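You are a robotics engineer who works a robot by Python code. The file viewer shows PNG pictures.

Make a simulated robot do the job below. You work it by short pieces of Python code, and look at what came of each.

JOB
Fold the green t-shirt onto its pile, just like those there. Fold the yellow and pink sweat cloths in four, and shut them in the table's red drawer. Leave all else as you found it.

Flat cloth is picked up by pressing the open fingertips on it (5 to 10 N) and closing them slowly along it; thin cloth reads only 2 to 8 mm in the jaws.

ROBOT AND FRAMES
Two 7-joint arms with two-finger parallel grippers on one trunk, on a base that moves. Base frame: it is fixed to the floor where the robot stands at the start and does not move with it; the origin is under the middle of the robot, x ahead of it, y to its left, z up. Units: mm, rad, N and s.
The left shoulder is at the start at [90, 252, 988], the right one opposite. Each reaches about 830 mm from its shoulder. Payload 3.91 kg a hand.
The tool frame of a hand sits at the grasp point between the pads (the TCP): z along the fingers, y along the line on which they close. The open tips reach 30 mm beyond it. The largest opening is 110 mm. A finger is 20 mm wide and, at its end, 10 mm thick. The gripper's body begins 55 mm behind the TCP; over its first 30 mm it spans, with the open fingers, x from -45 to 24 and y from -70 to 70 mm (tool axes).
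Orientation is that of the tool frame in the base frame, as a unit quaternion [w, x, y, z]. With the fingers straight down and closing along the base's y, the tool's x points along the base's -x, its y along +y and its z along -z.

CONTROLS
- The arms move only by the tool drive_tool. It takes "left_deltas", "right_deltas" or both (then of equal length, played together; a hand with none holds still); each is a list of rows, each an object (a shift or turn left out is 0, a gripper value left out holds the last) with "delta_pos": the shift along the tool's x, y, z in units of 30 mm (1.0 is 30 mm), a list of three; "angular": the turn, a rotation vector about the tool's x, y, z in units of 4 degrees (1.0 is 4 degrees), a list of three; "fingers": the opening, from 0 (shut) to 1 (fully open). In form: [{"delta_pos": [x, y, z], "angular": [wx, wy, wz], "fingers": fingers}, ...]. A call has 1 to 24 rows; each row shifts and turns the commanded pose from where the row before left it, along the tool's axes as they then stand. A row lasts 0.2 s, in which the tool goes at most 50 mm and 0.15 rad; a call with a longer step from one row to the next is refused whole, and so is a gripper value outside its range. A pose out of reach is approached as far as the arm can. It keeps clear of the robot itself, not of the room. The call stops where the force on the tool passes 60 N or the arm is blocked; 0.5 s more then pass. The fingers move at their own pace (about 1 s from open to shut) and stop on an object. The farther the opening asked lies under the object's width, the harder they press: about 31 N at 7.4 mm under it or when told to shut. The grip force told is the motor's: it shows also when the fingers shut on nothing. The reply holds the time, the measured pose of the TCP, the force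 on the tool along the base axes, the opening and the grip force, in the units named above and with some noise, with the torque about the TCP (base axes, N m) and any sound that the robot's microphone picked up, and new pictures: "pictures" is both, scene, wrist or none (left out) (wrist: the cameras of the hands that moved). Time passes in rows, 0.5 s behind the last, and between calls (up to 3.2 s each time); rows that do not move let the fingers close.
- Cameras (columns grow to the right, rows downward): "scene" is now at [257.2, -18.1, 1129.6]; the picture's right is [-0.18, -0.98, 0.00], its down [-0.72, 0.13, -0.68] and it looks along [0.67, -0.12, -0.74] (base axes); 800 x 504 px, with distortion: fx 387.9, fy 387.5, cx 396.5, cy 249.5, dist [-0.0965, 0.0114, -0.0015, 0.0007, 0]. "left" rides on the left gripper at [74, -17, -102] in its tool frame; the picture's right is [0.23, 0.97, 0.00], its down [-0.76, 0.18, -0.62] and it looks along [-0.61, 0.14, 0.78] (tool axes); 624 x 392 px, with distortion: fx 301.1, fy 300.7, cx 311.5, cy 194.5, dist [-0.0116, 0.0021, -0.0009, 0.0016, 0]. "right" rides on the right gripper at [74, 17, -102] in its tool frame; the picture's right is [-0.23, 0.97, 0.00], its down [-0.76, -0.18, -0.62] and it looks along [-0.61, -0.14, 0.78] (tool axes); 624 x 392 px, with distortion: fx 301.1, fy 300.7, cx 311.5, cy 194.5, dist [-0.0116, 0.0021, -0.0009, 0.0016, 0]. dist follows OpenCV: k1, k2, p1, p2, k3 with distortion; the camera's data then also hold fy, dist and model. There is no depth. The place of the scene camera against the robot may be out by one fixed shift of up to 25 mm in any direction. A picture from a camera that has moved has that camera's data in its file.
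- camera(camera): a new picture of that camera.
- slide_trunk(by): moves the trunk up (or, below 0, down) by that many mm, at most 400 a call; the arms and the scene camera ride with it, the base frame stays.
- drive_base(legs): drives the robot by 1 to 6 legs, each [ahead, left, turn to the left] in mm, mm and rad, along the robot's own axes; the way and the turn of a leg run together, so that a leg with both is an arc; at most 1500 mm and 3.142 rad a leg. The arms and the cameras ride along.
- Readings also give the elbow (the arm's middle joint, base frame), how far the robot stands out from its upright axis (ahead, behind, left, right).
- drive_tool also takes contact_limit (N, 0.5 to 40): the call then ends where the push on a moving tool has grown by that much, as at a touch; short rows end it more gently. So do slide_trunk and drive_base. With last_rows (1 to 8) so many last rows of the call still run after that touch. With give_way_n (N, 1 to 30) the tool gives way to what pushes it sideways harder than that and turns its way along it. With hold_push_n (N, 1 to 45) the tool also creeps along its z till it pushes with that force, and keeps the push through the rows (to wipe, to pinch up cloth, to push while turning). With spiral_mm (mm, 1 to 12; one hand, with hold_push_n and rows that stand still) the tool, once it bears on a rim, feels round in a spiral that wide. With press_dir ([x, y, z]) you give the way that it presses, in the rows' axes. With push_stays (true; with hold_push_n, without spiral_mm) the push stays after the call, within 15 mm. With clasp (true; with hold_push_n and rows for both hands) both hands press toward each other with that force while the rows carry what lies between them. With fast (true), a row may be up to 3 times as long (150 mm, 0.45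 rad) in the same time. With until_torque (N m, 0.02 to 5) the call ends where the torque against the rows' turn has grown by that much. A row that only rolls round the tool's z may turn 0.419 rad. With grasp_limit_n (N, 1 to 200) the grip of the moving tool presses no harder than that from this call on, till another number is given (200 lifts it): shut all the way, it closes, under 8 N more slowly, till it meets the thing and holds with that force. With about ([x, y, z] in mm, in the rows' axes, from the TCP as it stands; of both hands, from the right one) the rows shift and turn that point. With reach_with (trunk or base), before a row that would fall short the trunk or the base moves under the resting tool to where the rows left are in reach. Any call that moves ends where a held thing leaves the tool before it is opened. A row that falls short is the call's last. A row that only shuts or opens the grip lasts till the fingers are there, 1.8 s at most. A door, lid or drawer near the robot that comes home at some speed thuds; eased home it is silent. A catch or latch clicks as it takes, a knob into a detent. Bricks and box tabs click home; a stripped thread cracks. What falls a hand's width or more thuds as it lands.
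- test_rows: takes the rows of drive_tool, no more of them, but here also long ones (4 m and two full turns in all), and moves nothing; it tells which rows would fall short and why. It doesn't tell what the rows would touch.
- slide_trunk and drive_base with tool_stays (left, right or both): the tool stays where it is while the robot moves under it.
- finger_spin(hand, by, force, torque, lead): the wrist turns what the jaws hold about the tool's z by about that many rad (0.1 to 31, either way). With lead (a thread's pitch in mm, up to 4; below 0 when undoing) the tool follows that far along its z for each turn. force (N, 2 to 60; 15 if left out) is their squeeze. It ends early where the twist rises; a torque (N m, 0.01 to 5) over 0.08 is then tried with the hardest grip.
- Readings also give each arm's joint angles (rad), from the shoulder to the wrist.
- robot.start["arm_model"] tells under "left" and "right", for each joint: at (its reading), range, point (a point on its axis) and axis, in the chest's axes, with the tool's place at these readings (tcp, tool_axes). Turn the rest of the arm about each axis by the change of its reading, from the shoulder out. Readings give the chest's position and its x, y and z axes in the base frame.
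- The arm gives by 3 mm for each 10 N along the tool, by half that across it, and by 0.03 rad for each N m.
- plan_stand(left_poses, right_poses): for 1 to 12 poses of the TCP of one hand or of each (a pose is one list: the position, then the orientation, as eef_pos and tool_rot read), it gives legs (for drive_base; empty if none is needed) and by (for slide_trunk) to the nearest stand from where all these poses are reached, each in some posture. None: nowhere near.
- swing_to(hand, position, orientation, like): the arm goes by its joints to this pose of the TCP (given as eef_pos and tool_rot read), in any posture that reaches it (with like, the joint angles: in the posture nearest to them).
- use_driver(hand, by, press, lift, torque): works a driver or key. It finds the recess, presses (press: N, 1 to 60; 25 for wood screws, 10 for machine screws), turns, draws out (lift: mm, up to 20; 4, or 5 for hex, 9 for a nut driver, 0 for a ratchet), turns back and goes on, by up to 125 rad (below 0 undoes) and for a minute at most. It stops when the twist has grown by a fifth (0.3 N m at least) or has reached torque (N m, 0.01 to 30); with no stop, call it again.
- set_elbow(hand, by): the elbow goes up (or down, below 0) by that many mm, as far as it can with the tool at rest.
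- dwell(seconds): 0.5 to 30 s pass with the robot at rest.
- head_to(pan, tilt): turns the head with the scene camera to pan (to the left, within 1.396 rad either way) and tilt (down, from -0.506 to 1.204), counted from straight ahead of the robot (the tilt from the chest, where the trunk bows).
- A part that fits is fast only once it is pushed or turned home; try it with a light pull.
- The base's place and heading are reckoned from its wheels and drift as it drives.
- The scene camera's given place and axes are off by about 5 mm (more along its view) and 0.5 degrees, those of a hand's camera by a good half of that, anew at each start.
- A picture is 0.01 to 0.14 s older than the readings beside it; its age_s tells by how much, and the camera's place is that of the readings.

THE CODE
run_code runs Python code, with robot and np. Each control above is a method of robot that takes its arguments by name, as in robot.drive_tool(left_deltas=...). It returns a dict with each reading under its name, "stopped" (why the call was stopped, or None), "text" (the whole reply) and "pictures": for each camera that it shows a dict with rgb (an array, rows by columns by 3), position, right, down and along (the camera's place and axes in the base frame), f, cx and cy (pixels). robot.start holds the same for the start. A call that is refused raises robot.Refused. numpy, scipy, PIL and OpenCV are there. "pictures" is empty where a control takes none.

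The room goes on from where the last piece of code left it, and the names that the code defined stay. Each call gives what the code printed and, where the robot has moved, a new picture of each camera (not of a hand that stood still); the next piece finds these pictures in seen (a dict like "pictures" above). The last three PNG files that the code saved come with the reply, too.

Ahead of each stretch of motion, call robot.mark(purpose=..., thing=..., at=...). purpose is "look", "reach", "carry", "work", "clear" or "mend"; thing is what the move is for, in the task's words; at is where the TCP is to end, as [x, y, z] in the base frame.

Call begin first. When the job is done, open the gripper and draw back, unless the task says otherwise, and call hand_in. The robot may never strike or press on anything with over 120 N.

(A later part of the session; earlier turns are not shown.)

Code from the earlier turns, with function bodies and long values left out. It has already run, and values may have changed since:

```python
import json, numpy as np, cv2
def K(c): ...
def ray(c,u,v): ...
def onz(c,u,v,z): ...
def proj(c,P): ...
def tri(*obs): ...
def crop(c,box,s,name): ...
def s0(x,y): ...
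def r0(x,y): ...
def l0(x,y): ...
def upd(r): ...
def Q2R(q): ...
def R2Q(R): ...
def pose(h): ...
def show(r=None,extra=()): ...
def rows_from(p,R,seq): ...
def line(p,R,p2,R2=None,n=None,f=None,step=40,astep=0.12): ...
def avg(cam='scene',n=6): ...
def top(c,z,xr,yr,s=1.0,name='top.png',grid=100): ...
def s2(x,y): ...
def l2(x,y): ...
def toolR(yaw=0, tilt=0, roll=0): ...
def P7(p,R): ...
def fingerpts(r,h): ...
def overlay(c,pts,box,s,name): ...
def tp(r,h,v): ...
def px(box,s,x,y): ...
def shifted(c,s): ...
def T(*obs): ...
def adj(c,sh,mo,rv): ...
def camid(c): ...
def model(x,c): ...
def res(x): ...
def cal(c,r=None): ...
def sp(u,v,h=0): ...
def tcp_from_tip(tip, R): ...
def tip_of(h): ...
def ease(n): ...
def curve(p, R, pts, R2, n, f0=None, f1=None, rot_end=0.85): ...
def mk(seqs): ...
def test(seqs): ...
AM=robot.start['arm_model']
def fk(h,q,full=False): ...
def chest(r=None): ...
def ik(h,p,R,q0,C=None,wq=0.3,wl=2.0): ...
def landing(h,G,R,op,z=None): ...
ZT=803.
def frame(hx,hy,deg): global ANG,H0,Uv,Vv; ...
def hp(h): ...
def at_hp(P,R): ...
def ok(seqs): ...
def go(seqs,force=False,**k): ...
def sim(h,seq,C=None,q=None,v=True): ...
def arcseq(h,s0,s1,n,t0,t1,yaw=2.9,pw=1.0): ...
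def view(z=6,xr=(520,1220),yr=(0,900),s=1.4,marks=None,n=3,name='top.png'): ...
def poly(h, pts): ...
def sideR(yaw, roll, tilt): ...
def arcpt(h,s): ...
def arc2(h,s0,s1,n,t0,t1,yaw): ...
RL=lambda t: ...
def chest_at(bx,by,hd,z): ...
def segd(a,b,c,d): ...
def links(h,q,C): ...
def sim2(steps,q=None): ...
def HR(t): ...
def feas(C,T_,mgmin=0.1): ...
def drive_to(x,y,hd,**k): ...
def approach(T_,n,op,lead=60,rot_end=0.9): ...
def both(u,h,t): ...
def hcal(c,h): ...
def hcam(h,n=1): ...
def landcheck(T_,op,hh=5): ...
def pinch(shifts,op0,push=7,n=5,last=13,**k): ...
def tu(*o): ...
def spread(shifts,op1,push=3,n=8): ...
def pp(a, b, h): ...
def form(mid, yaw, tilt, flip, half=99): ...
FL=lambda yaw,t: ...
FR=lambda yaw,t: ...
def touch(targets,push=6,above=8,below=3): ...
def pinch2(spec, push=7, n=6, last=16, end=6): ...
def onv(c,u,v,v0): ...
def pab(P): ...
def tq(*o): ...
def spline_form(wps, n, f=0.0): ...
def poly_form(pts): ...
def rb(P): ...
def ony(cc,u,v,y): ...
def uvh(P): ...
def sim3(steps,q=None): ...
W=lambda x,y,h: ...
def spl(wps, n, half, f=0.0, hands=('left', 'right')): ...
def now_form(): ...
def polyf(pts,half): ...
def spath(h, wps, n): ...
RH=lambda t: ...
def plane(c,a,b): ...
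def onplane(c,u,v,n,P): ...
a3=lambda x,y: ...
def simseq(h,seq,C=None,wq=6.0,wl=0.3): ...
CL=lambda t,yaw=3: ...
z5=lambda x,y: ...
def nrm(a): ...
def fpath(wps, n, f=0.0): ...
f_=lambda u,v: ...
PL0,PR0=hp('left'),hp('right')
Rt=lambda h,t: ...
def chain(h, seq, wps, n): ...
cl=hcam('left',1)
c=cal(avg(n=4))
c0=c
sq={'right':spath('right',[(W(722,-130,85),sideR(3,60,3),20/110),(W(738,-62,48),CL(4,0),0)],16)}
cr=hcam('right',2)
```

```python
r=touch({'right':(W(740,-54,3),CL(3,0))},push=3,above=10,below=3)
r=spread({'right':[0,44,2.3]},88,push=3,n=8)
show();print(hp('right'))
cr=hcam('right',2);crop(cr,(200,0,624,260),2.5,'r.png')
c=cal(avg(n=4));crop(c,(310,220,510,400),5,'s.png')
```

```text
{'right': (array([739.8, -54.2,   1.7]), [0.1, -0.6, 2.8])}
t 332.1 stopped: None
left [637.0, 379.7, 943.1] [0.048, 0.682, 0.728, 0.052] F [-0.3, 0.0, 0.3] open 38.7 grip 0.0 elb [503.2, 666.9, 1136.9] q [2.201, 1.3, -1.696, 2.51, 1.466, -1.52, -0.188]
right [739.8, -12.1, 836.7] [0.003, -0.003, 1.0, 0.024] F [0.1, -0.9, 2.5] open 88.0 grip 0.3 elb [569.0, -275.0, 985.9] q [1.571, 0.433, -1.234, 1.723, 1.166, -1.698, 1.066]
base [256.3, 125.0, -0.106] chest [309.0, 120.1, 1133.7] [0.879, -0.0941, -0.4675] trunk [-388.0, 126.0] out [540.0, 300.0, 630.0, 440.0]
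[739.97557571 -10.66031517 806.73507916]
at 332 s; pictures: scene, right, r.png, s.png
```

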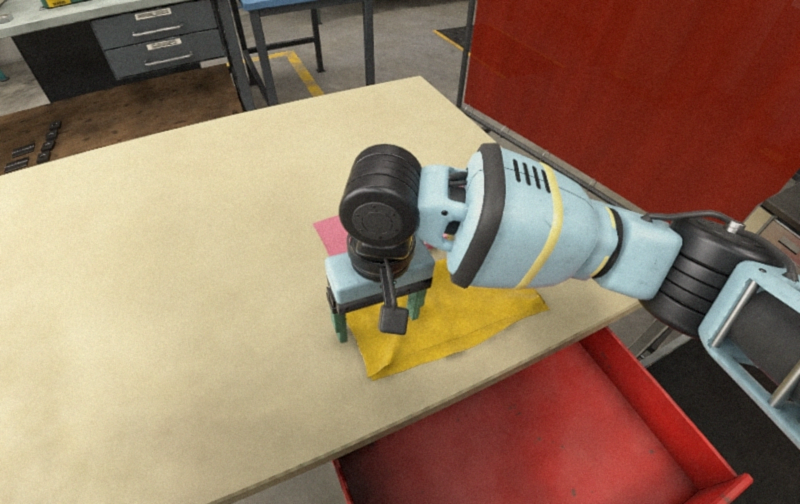

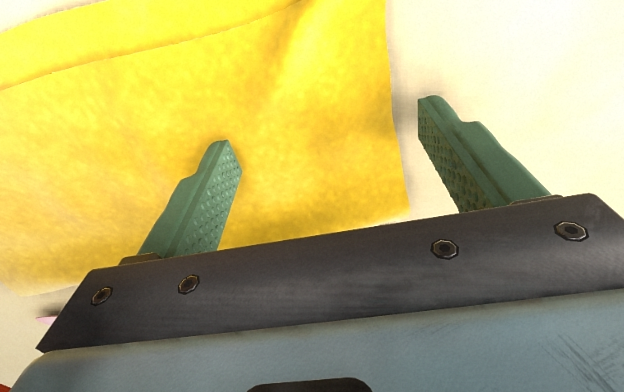

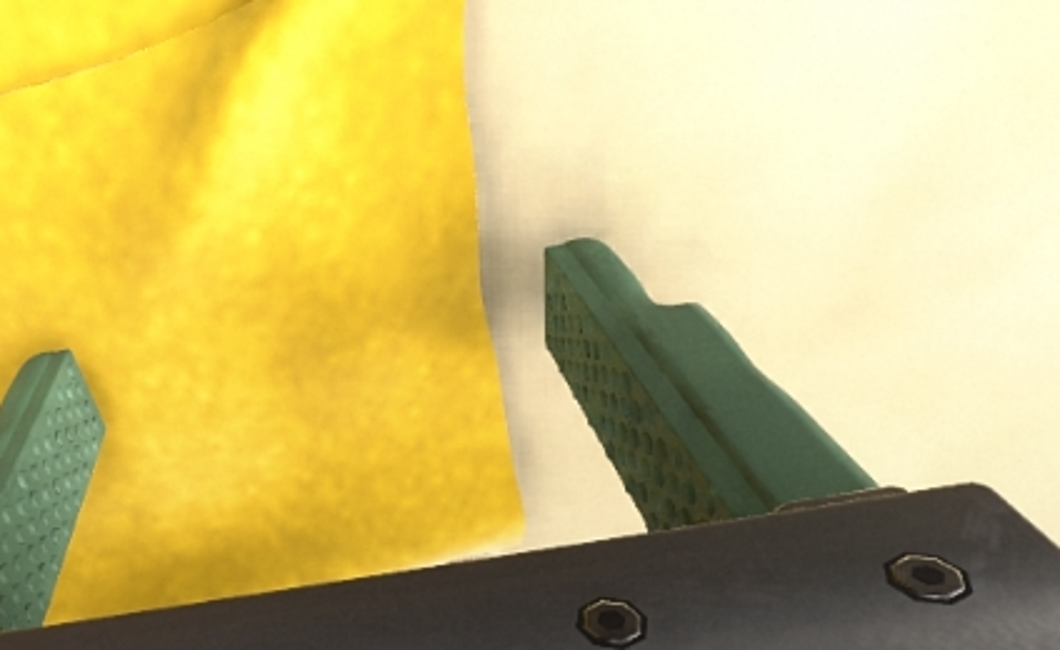

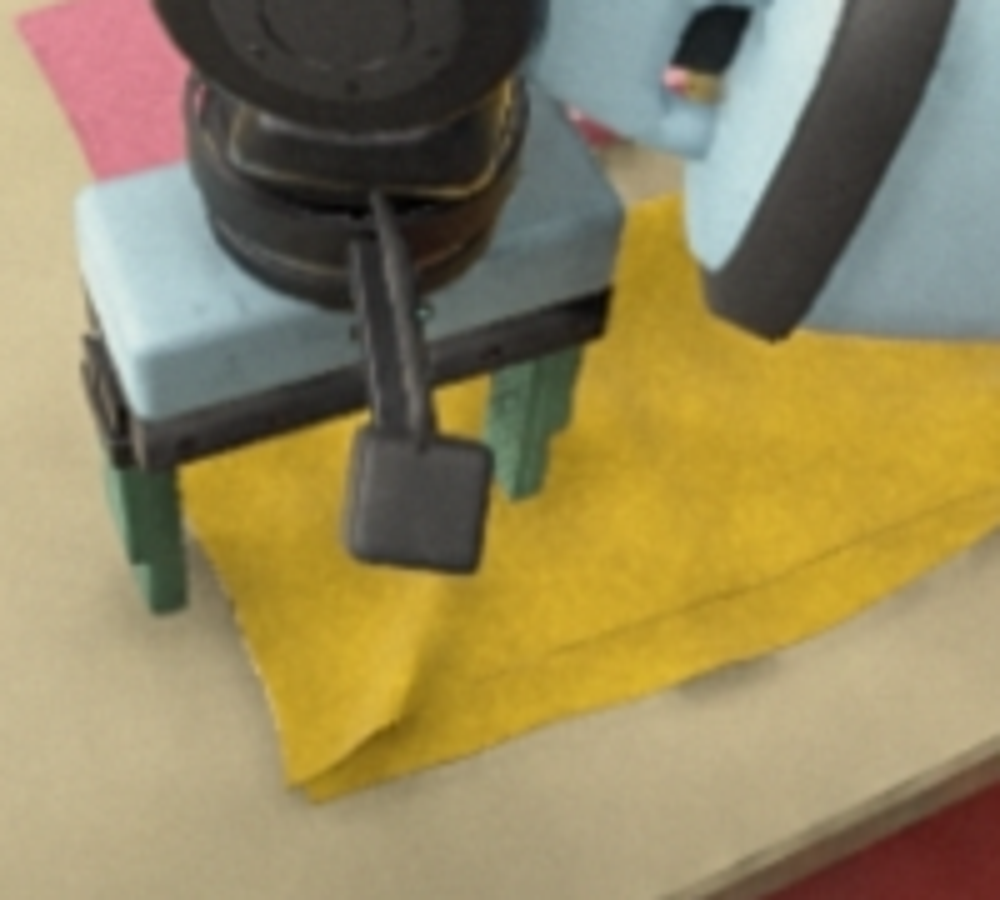

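```python
print([onz(cr,200+u/2.5,v/2.5,ZT+4).round() for u,v in[(464,10),(474,170),(482,290),(503,400),(523,520)]])
print('scene corners',[onz(c0,u,v,ZT+3).round() for u,v in[(373,381),(339,300),(548,310),(500,242)]],onz(c,310+316/5,220+800/5,ZT+2).round())
C=chest()
st=[('pinch',C,{'right':(W(732,12,0),CL(-7,0))}),('up',C,{'right':(W(732,-25,70),CL(0,0))}),('top',C,{'right':(W(735,-100,110),CL(12,1))}),('down',C,{'right':(W(738,-170,70),CL(26,1))}),('end',C,{'right':(W(742,-212,14),CL(38,1))}),
    ('pinchfold',C,{'right':(W(738,-115,0),CL(-7,1))}),('lift',C,{'right':(W(730,-120,150),CL(0,1))}),('over',C,{'right':(W(540,20,120),CL(10,3))}),('in',C,{'right':(np.array([535,45,810.]),CL(15,3))}),('lay',C,{'right':(np.array([535,-55,700.]),CL(38,3))}),('lay2',C,{'right':(np.array([535,-185,700.]),CL(33,3))})]
sim3(st);print(AM['right']['range'])
```

```text
[array([690.,  24., 807.]), array([714.,  24., 807.]), array([736.,  24., 807.]), array([762.,  27., 807.]), array([798.,  31., 807.])]
scene corners [array([668.,  24., 806.]), array([795.,  28., 806.]), array([ 673., -234.,  806.]), array([ 808., -239.,  806.])] [669.  23. 805.]
pinch | r err0 mg0.25 q[ 1.7  0.3 -1.4  1.7  1.2 -1.8  1.2] elb[ 595. -238. 1010.]
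up | r err0 mg0.29 q[ 1.8  0.5 -1.4  1.8  1.4 -1.7  1.2] elb[ 584. -293. 1054.]
top | r err0 mg0.41 q[ 1.8  0.8 -1.2  1.8  1.6 -1.6  0.9] elb[ 530. -369. 1072.]
down | r err0 mg0.60 q[ 1.6  1.  -1.2  1.7  1.7 -1.4  0.6] elb[ 468. -412. 1051.]
end | r err0 mg0.68 q[ 1.5  1.  -1.1  1.5  1.9 -1.3  0.2] elb[ 445. -416. 1023.]
pinchfold | r err0 mg0.35 q[ 1.7  0.6 -1.4  1.8  1.2 -1.7  1. ] elb[ 551. -334. 1036.]
lift | r err0 mg0.25 q[ 2.   0.7 -1.3  1.9  1.6 -1.8  1. ] elb[ 544. -360. 1115.]
over | r err0 mg0.04 q[ 1.9  0.6 -1.4  2.5  1.6 -1.6  1.7] elb[ 573. -321. 1091.]
in | r err0 mg0.10 q[ 1.7  0.6 -1.6  2.4  1.1 -1.4  1.7] elb[ 553. -320. 1014.]
lay | r err0 mg0.35 q[ 1.4  1.1 -1.7  2.2  1.4 -0.6  0.7] elb[ 401. -429. 1009.]
lay2 | r err0 mg0.45 q[ 1.4  1.4 -1.6  2.1  1.7 -0.7  0.3] elb[ 339. -458. 1060.]
[[-1.15192, 2.96706], [-0.40143, 2.56563], [-2.56563, 2.56563], [0.03491, 2.51327], [-2.86234, 2.86234], [-2.00713, 2.00713], [-3.00197, 3.00197]]
at 332 s; pictures: none, as the robot has not moved
```

```python
G=W(732,14,0);RG=CL(-7,0)
robot.mark(purpose='reach',thing='yellow sweat cloth',at=at_hp(G,RG).round().tolist())
r=go({'right':spath('right',[(W(738,-8,17),CL(1,0),86/110),(G+[0,0,20],RG,44/110)],6)},pictures='none')
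r=touch({'right':(G+[0,0,2],RG)},push=7,above=8,below=3)
r=pinch2({'right':(np.array([0,-1.,0]),CL(-6,0))},push=7,n=6,last=15,end=7)
show();print(hp('right'))
cr=hcam('right',2);crop(cr,(160,0,480,220),3.3,'r.png')
c=cal(avg(n=3));crop(c,(310,220,510,400),5,'s.png')
```

```text
{'right': (array([732.2,  14.5,   3. ]), [-0.7, 0.0, 6.5])}
t 338.9 stopped: None
left [636.9, 379.9, 942.9] [0.048, 0.682, 0.728, 0.052] F [-0.3, 0.2, 0.2] open 38.7 grip 0.1 elb [503.2, 666.9, 1136.9] q [2.203, 1.3, -1.696, 2.51, 1.466, -1.52, -0.188]
right [732.4, -1.4, 834.5] [0.002, -0.002, 0.998, -0.057] F [0.2, 1.2, 4.4] open 2.3 grip 31.5 elb [590.1, -253.9, 1009.9] q [1.679, 0.361, -1.396, 1.696, 1.178, -1.749, 1.175]
base [256.3, 125.0, -0.106] chest [308.9, 120.2, 1133.6] [0.879, -0.0941, -0.4675] trunk [-388.0, 126.0] out [520.0, 300.0, 630.0, 400.0]
[732.52669363  -4.81544401 804.69532434]
at 339 s; pictures: scene, right, r.png, s.png
```

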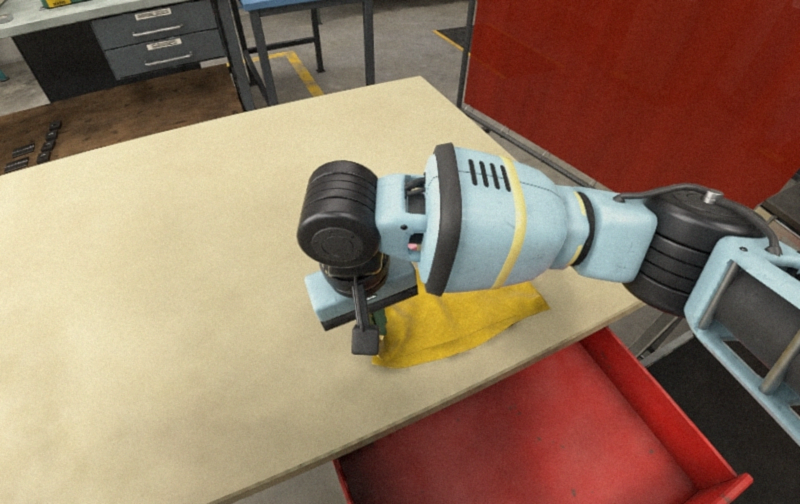

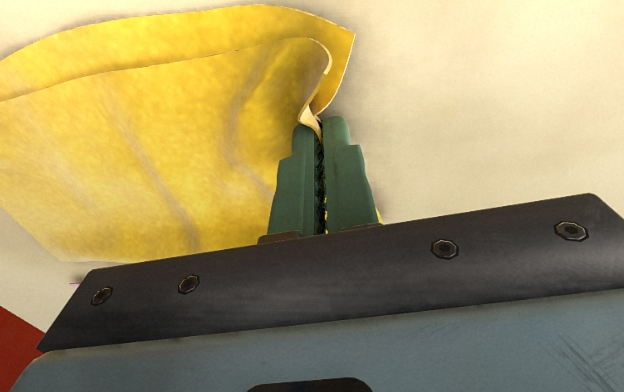

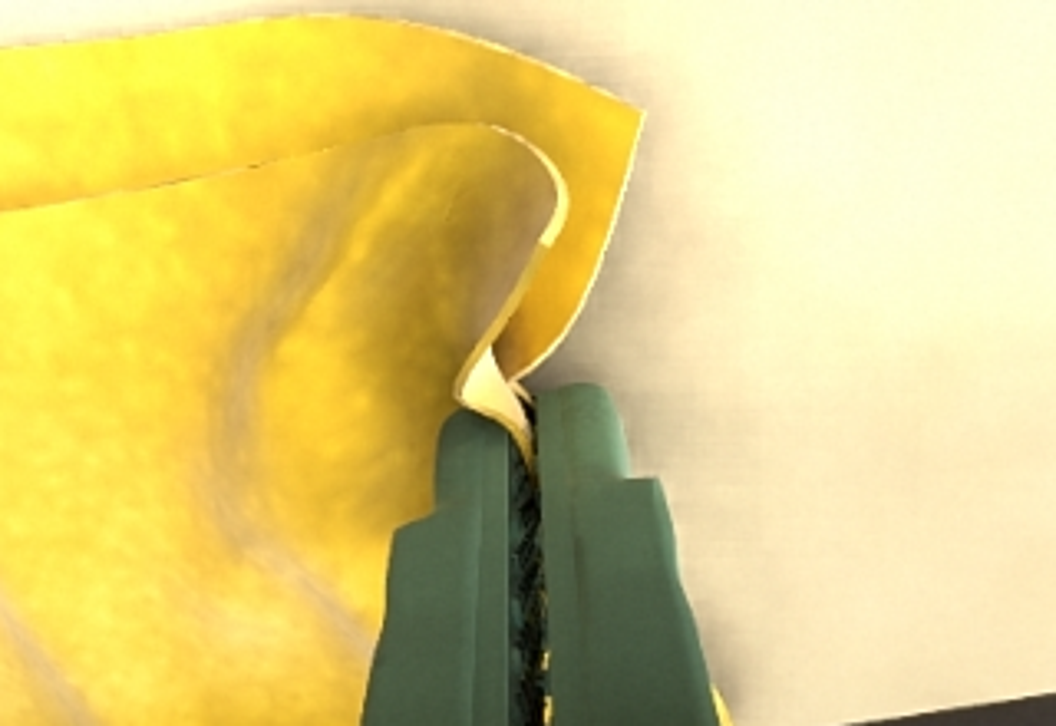

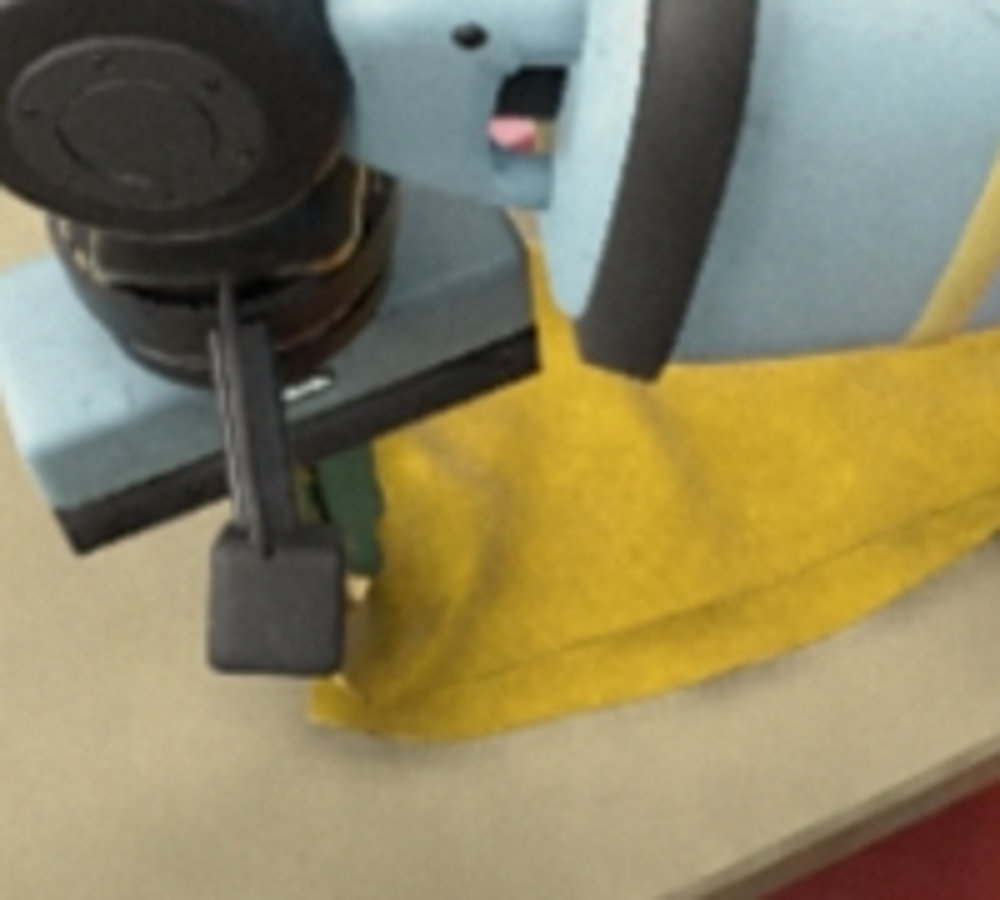

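```python
robot.mark(purpose='work',thing='yellow sweat cloth',at=[740,-222,842])
r=go({'right':spath('right',[(W(732,-10,22),CL(-5,0),0),(W(733,-24,52),CL(-2,0),0)],4)},pictures='none')
show();print(hp('right'))
cr=hcam('right',2);crop(cr,(130,0,480,240),3,'r.png')
c=cal(avg(n=3));crop(c,(310,220,510,400),5,'s.png')
```

```text
t 340.2 stopped: None
left [637.1, 379.8, 943.0] [0.048, 0.682, 0.728, 0.052] F [-0.3, 0.1, 0.2] open 38.7 grip 0.1 elb [503.2, 666.9, 1136.9] q [2.203, 1.3, -1.696, 2.51, 1.466, -1.52, -0.188]
right [732.4, -23.2, 882.3] [-0.003, 0.001, 1.0, -0.019] F [-0.2, -0.2, 0.0] open 2.2 grip 31.3 elb [582.9, -280.9, 1026.9] q [1.714, 0.449, -1.295, 1.773, 1.278, -1.782, 1.148]
base [256.3, 125.0, -0.106] chest [309.2, 120.1, 1133.6] [0.8788, -0.094, -0.4678] trunk [-388.0, 126.0] out [530.0, 300.0, 630.0, 440.0]
[732.21892718 -24.33939728 852.32219177]
at 340 s; pictures: scene, right, r.png, s.png
```

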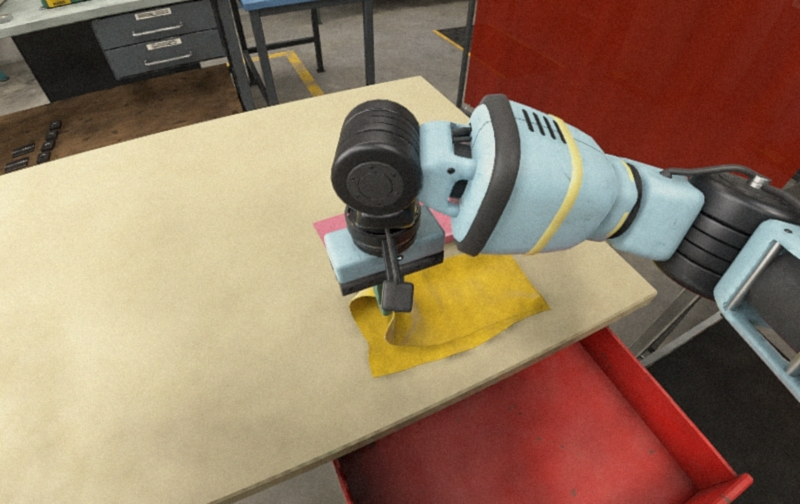

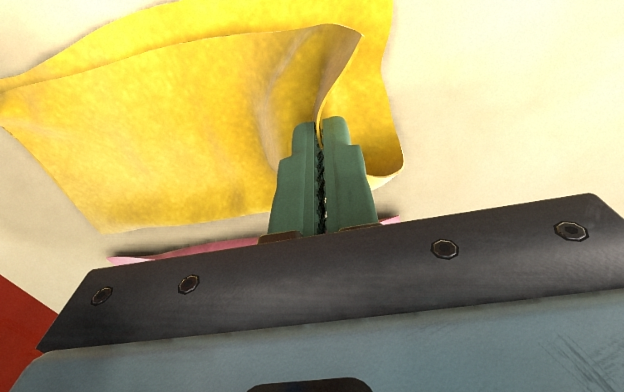

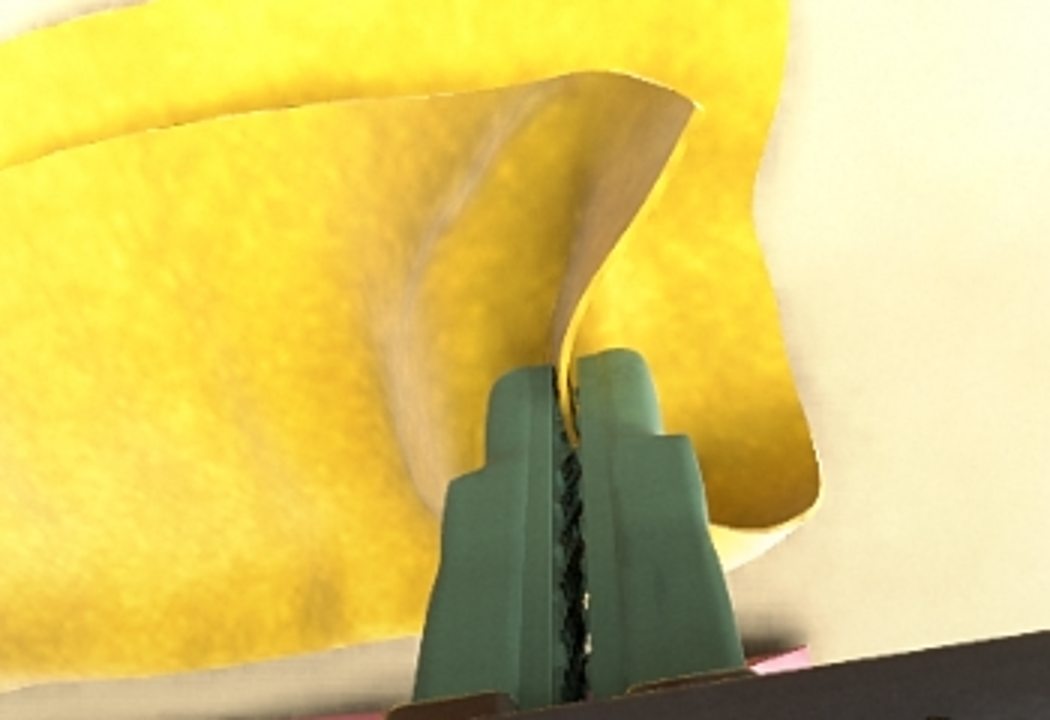

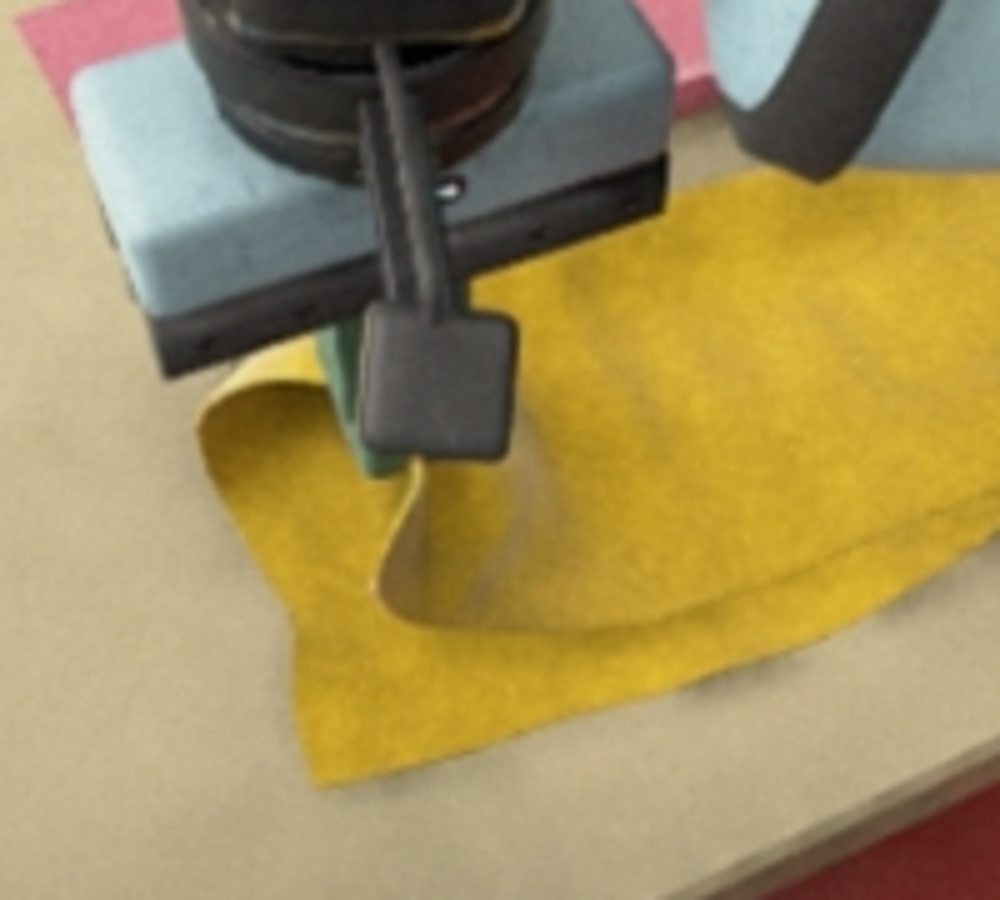

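```python
G=W(730,4,0);RG=CL(-2.5,0)
robot.mark(purpose='mend',thing='yellow sweat cloth',at=at_hp(G,RG).round().tolist())
s=spath('right',[(W(729,-12,28),CL(-4,0),0),(W(726,-4,9),CL(-8,0),0)],4)
R8=CL(-8,0)
s+=[(at_hp(W(726,-4+o*0.45,9+o*0.12),R8),R8,o/110) for o in(12,24,36)]
s=chain('right',s,[(W(728,10,26),CL(-5,0),48/110),(G+[0,0,28],RG,60/110)],3)
r=go({'right':s},pictures='none');show()
landcheck({'right':(G,RG)},60,3)
c=cal(avg(n=3));crop(c,(310,220,510,400),5,'s.png')
```

```text
t 342.6 stopped: None
left [637.1, 379.5, 943.1] [0.048, 0.682, 0.728, 0.052] F [-0.1, -0.1, 0.2] open 38.7 grip 0.1 elb [503.2, 666.9, 1136.9] q [2.203, 1.3, -1.695, 2.51, 1.468, -1.522, -0.188]
right [730.1, 5.0, 861.2] [0.003, 0.001, 1.0, -0.021] F [-0.3, 0.0, 0.3] open 59.7 grip 0.0 elb [590.9, -261.0, 1022.2] q [1.716, 0.384, -1.363, 1.74, 1.248, -1.731, 1.197]
base [256.3, 125.0, -0.106] chest [309.2, 119.7, 1133.2] [0.8786, -0.0938, -0.4682] trunk [-388.0, 126.0] out [520.0, 300.0, 630.0, 410.0]
at 343 s; pictures: scene, right, a.png, s.png
```

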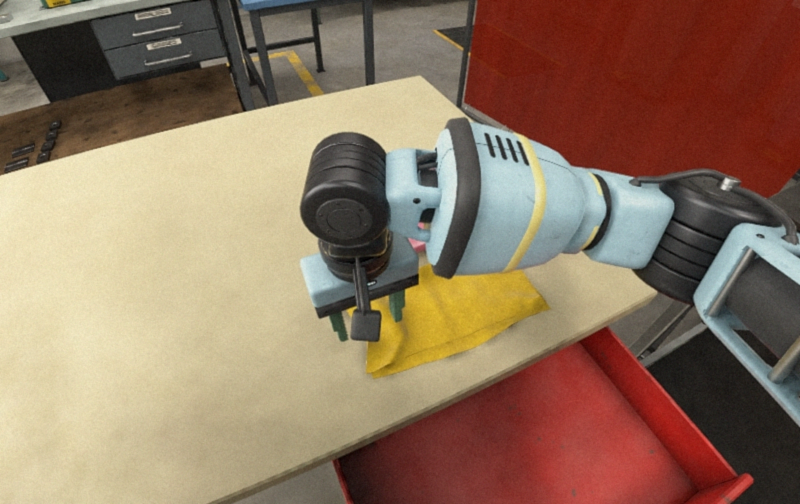

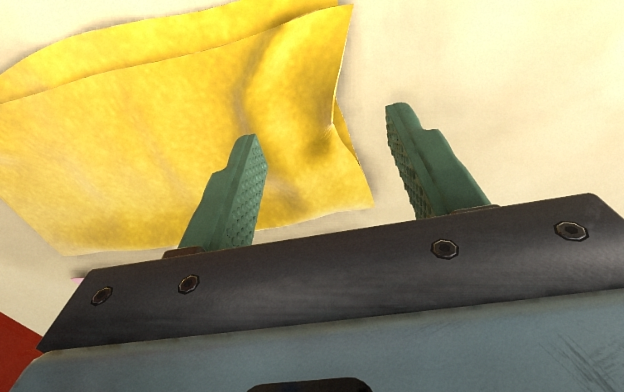

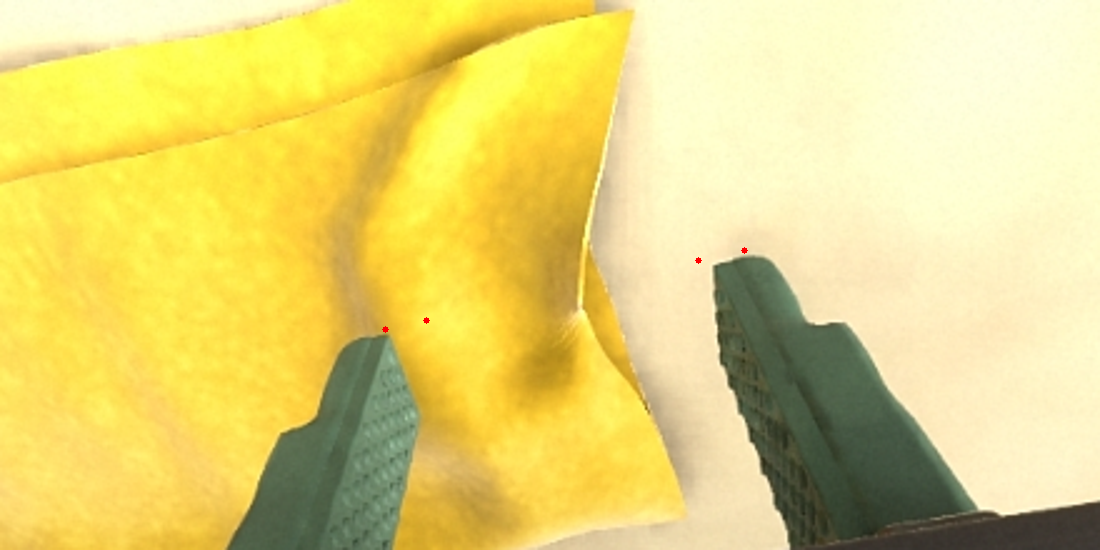

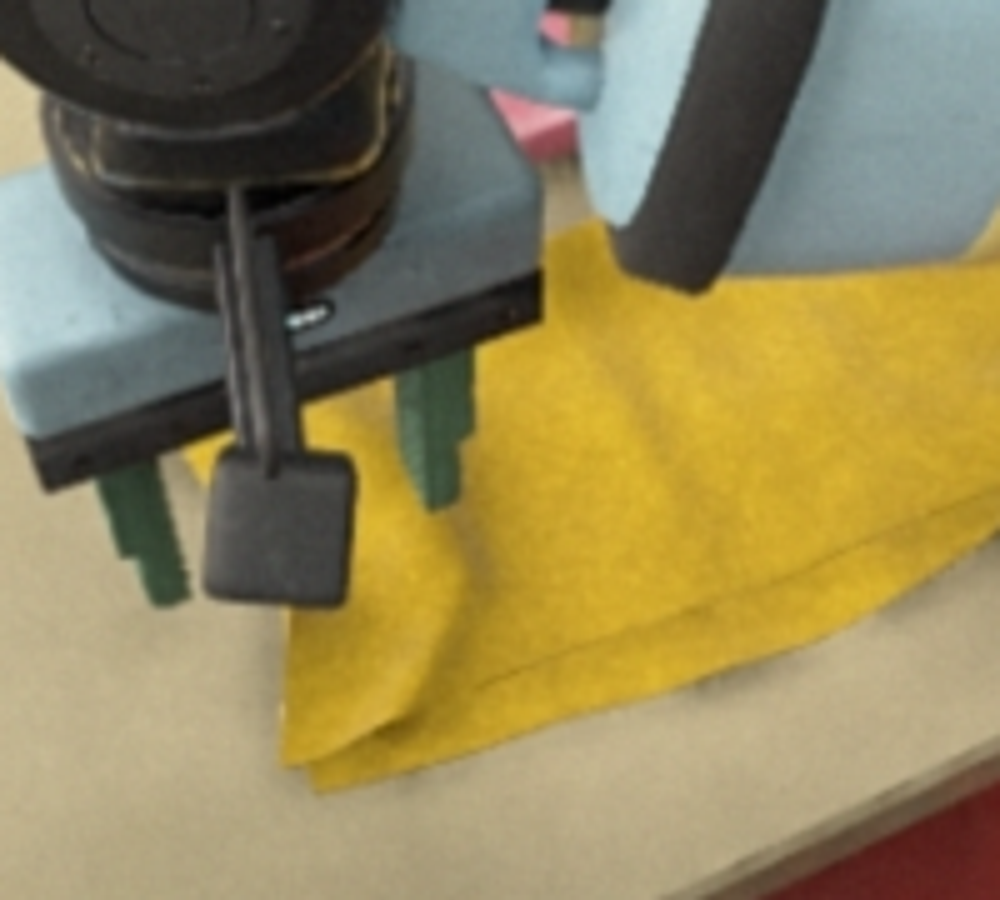

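```python
G=W(731,-2,0)
p,R=pose('right');e=at_hp(G,RG)
sq={'right':line(p,R,e+[0,0,12],RG,n=3,f=56/110)+line(e+[0,0,12],RG,e+[0,0,-2],RG,n=4,f=56/110)}
r=upd(robot.drive_tool(**mk(sq),contact_limit=3))
r=upd(robot.drive_tool(right_deltas=[{}]*4,hold_push_n=8));print(hp('right'),r['right_contact_force'],r.get('right_contact_torque'),[k for k in r if 'torque' in k])
r=pinch2({'right':(np.array([0,-1.,0]),CL(-4,0))},push=8,n=8,last=15,end=8)
show();print(hp('right'))
cr=hcam('right',2);crop(cr,(160,0,480,220),3.3,'r.png')
c=cal(avg(n=3));crop(c,(310,220,510,400),5,'s.png')
```

```text
[732.05896284  -1.21976325 803.41739494] [-0.3, 0.2, 8.1] None []
t 348.4 stopped: None
left [636.7, 380.0, 943.1] [0.048, 0.682, 0.728, 0.052] F [-0.3, 0.2, 0.3] open 38.7 grip 0.0 elb [503.2, 666.9, 1136.9] q [2.203, 1.3, -1.696, 2.51, 1.468, -1.522, -0.188]
right [732.1, -22.3, 833.9] [0.0, -0.004, 0.999, -0.038] F [-0.7, 1.8, 8.5] open 7.9 grip 8.9 elb [580.1, -275.9, 1012.1] q [1.676, 0.435, -1.388, 1.731, 1.201, -1.709, 1.136]
base [256.3, 125.0, -0.106] chest [308.7, 120.3, 1133.3] [0.8788, -0.0941, -0.4678] trunk [-388.0, 127.0] out [530.0, 300.0, 630.0, 430.0]
[732.10912492 -24.57894835 803.98668672]
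at 348 s; pictures: scene, right, r.png, s.png
```

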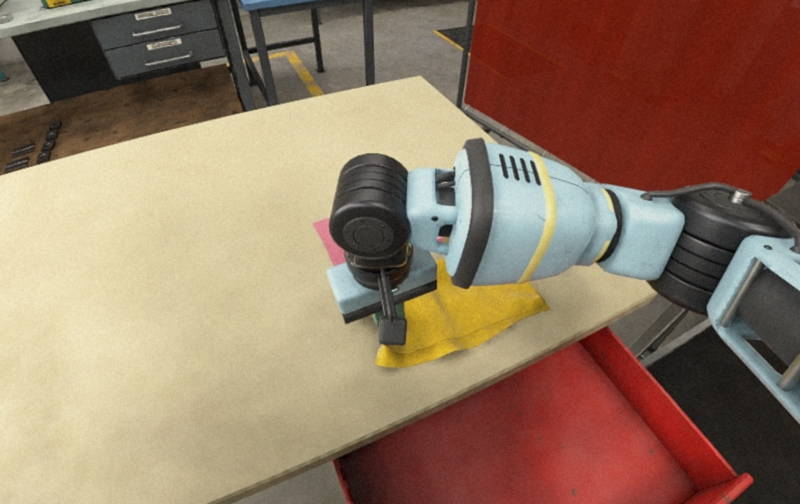

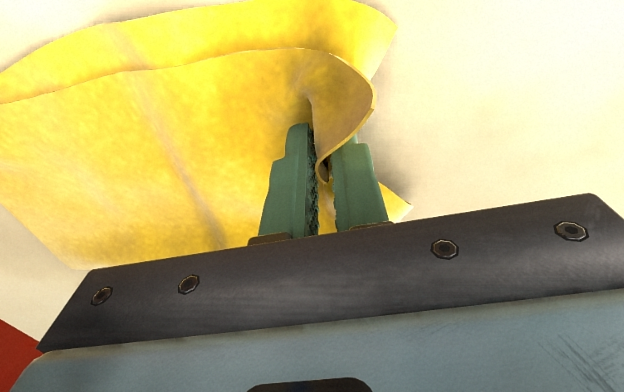

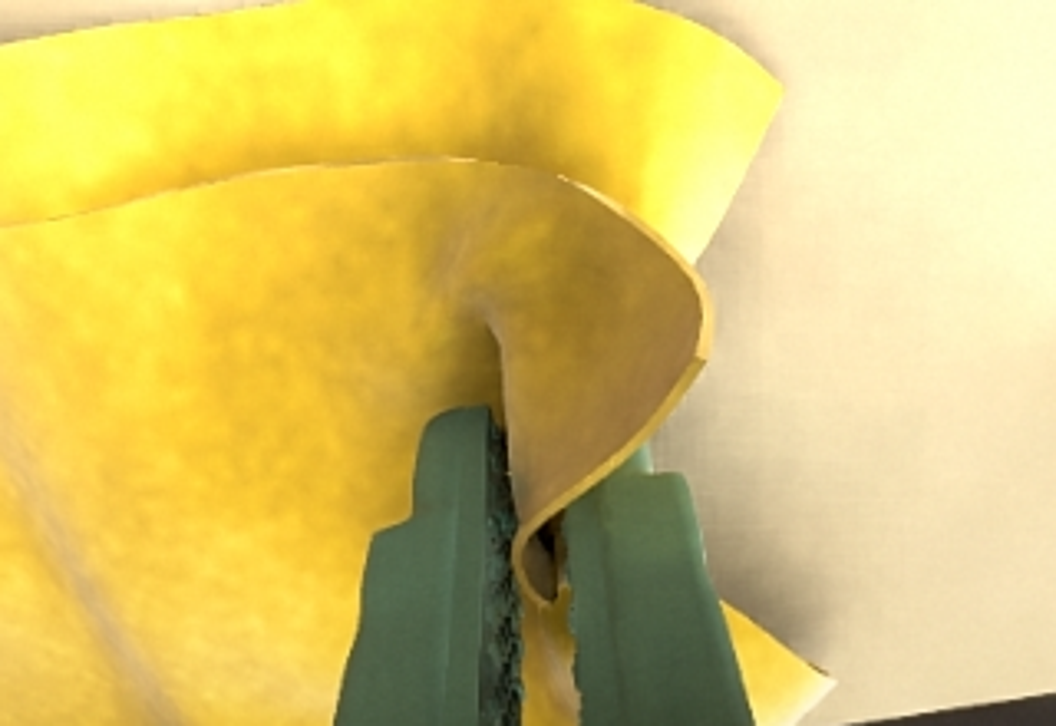

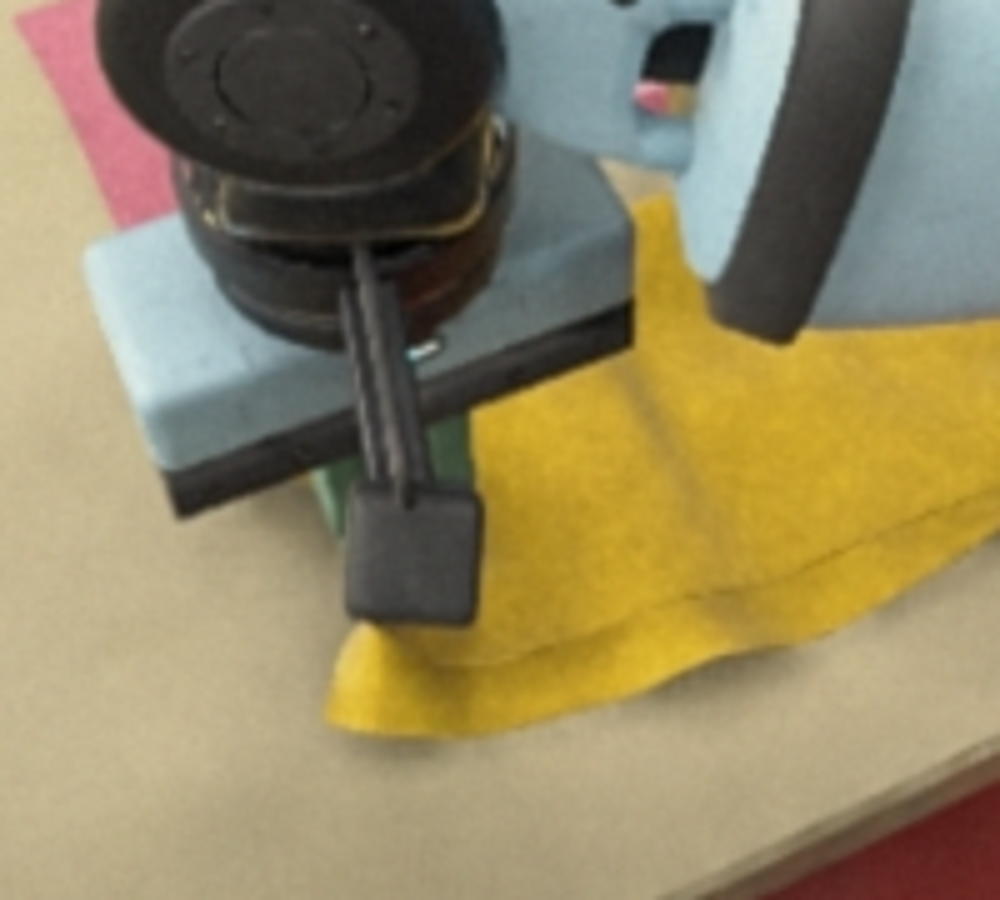

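```python
robot.mark(purpose='work',thing='yellow sweat cloth',at=[740,-210,842])
s=[(pose('right')[0],pose('right')[1],0.0)]
s+=spath('right',[(W(732,-29,22),CL(-3,0),0),(W(733,-44,56),CL(1,0),0)],4)
r=go({'right':s},pictures='none')
show();print(hp('right'))
cr=hcam('right',2);crop(cr,(130,0,480,240),3,'r.png')
c=cal(avg(n=3));crop(c,(310,220,510,400),5,'s.png')
```

```text
t 349.8 stopped: None
left [637.1, 379.6, 943.1] [0.048, 0.682, 0.728, 0.052] F [-0.3, 0.0, 0.4] open 38.7 grip 0.0 elb [503.2, 666.9, 1136.9] q [2.203, 1.3, -1.695, 2.51, 1.468, -1.522, -0.188]
right [732.7, -45.9, 884.8] [-0.002, 0.003, 1.0, 0.008] F [-0.4, -0.2, 0.2] open 3.2 grip 30.9 elb [569.1, -306.1, 1029.0] q [1.71, 0.532, -1.274, 1.805, 1.314, -1.733, 1.105]
base [256.3, 125.0, -0.106] chest [309.2, 119.8, 1133.2] [0.8786, -0.0939, -0.4682] trunk [-388.0, 127.0] out [530.0, 300.0, 630.0, 460.0]
[732.58144913 -45.41967698 854.80407969]
at 350 s; pictures: scene, right, r.png, s.png
```

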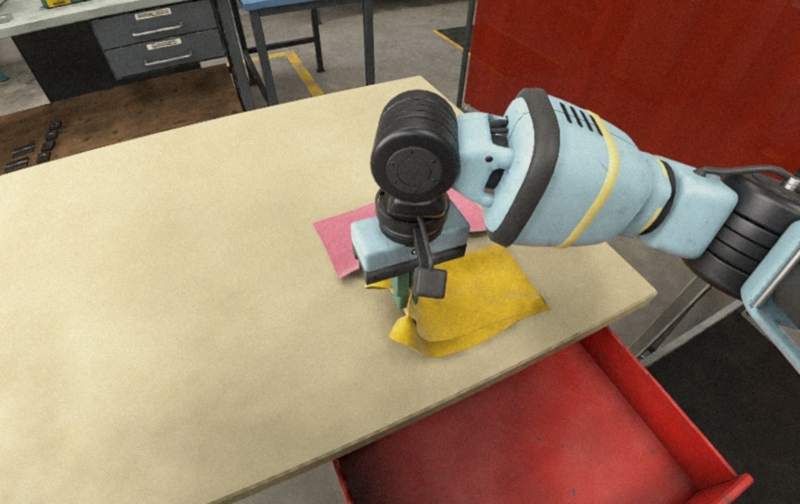

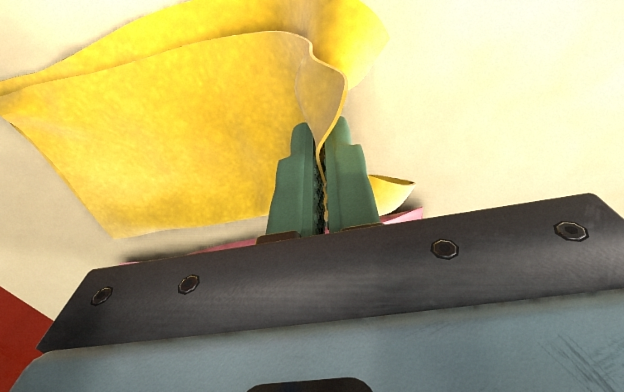

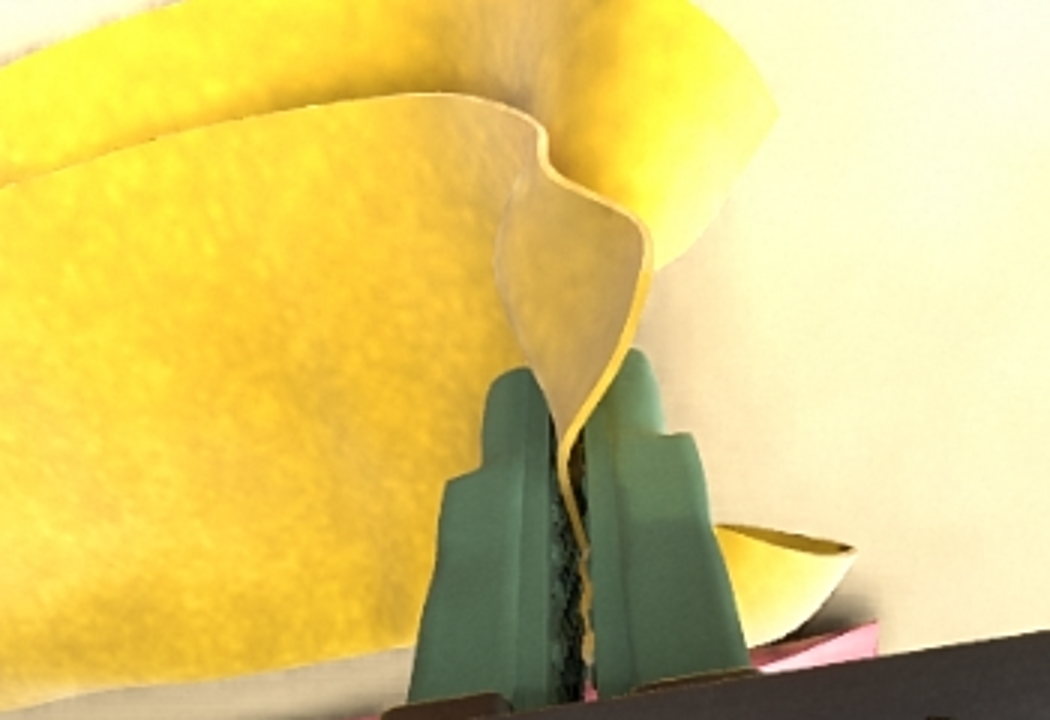

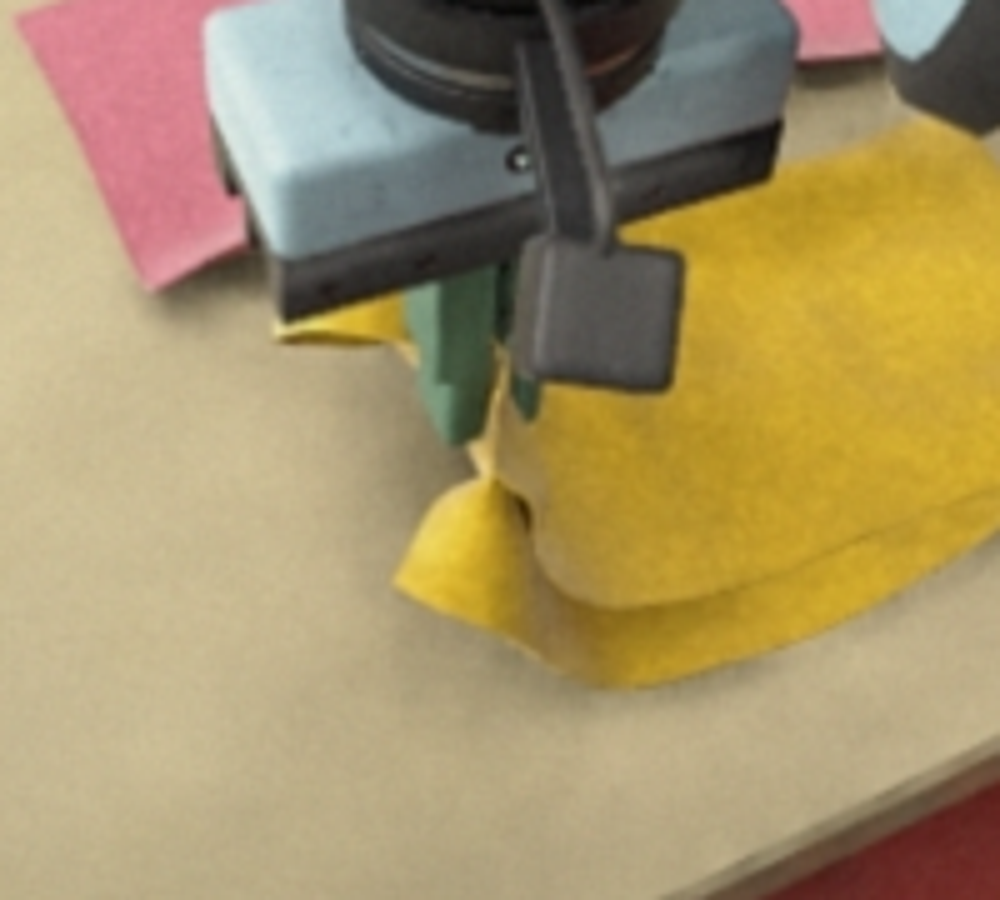

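```python
r=go({'right':spath('right',[(W(735,-80,80),CL(14,0),0),(W(738,-125,82),CL(30,1),0),(W(739,-160,62),CL(42,1),0)],9)},pictures='none')
show();print(hp('right'))
cr=hcam('right',2);crop(cr,(130,0,520,240),2.8,'r.png')
c=cal(avg(n=3));crop(c,(370,210,570,390),5,'s.png')
```

```text
t 352.1 stopped: None
left [637.1, 379.8, 943.1] [0.048, 0.682, 0.728, 0.052] F [-0.2, 0.0, 0.4] open 38.7 grip 0.0 elb [503.0, 667.3, 1136.2] q [2.206, 1.3, -1.693, 2.51, 1.471, -1.524, -0.188]
right [740.0, -179.9, 888.3] [-0.002, -0.006, 0.934, 0.357] F [0.6, -2.4, 1.0] open 3.1 grip 31.5 elb [450.0, -407.0, 1007.1] q [1.398, 0.953, -0.911, 1.628, 1.881, -1.384, 0.386]
base [256.3, 125.0, -0.106] chest [309.5, 120.4, 1132.0] [0.878, -0.0939, -0.4694] trunk [-388.0, 127.0] out [580.0, 300.0, 630.0, 590.0]
[ 739.7593627  -159.89133866  865.9483655 ]
at 352 s; pictures: scene, right, r.png, s.png
```

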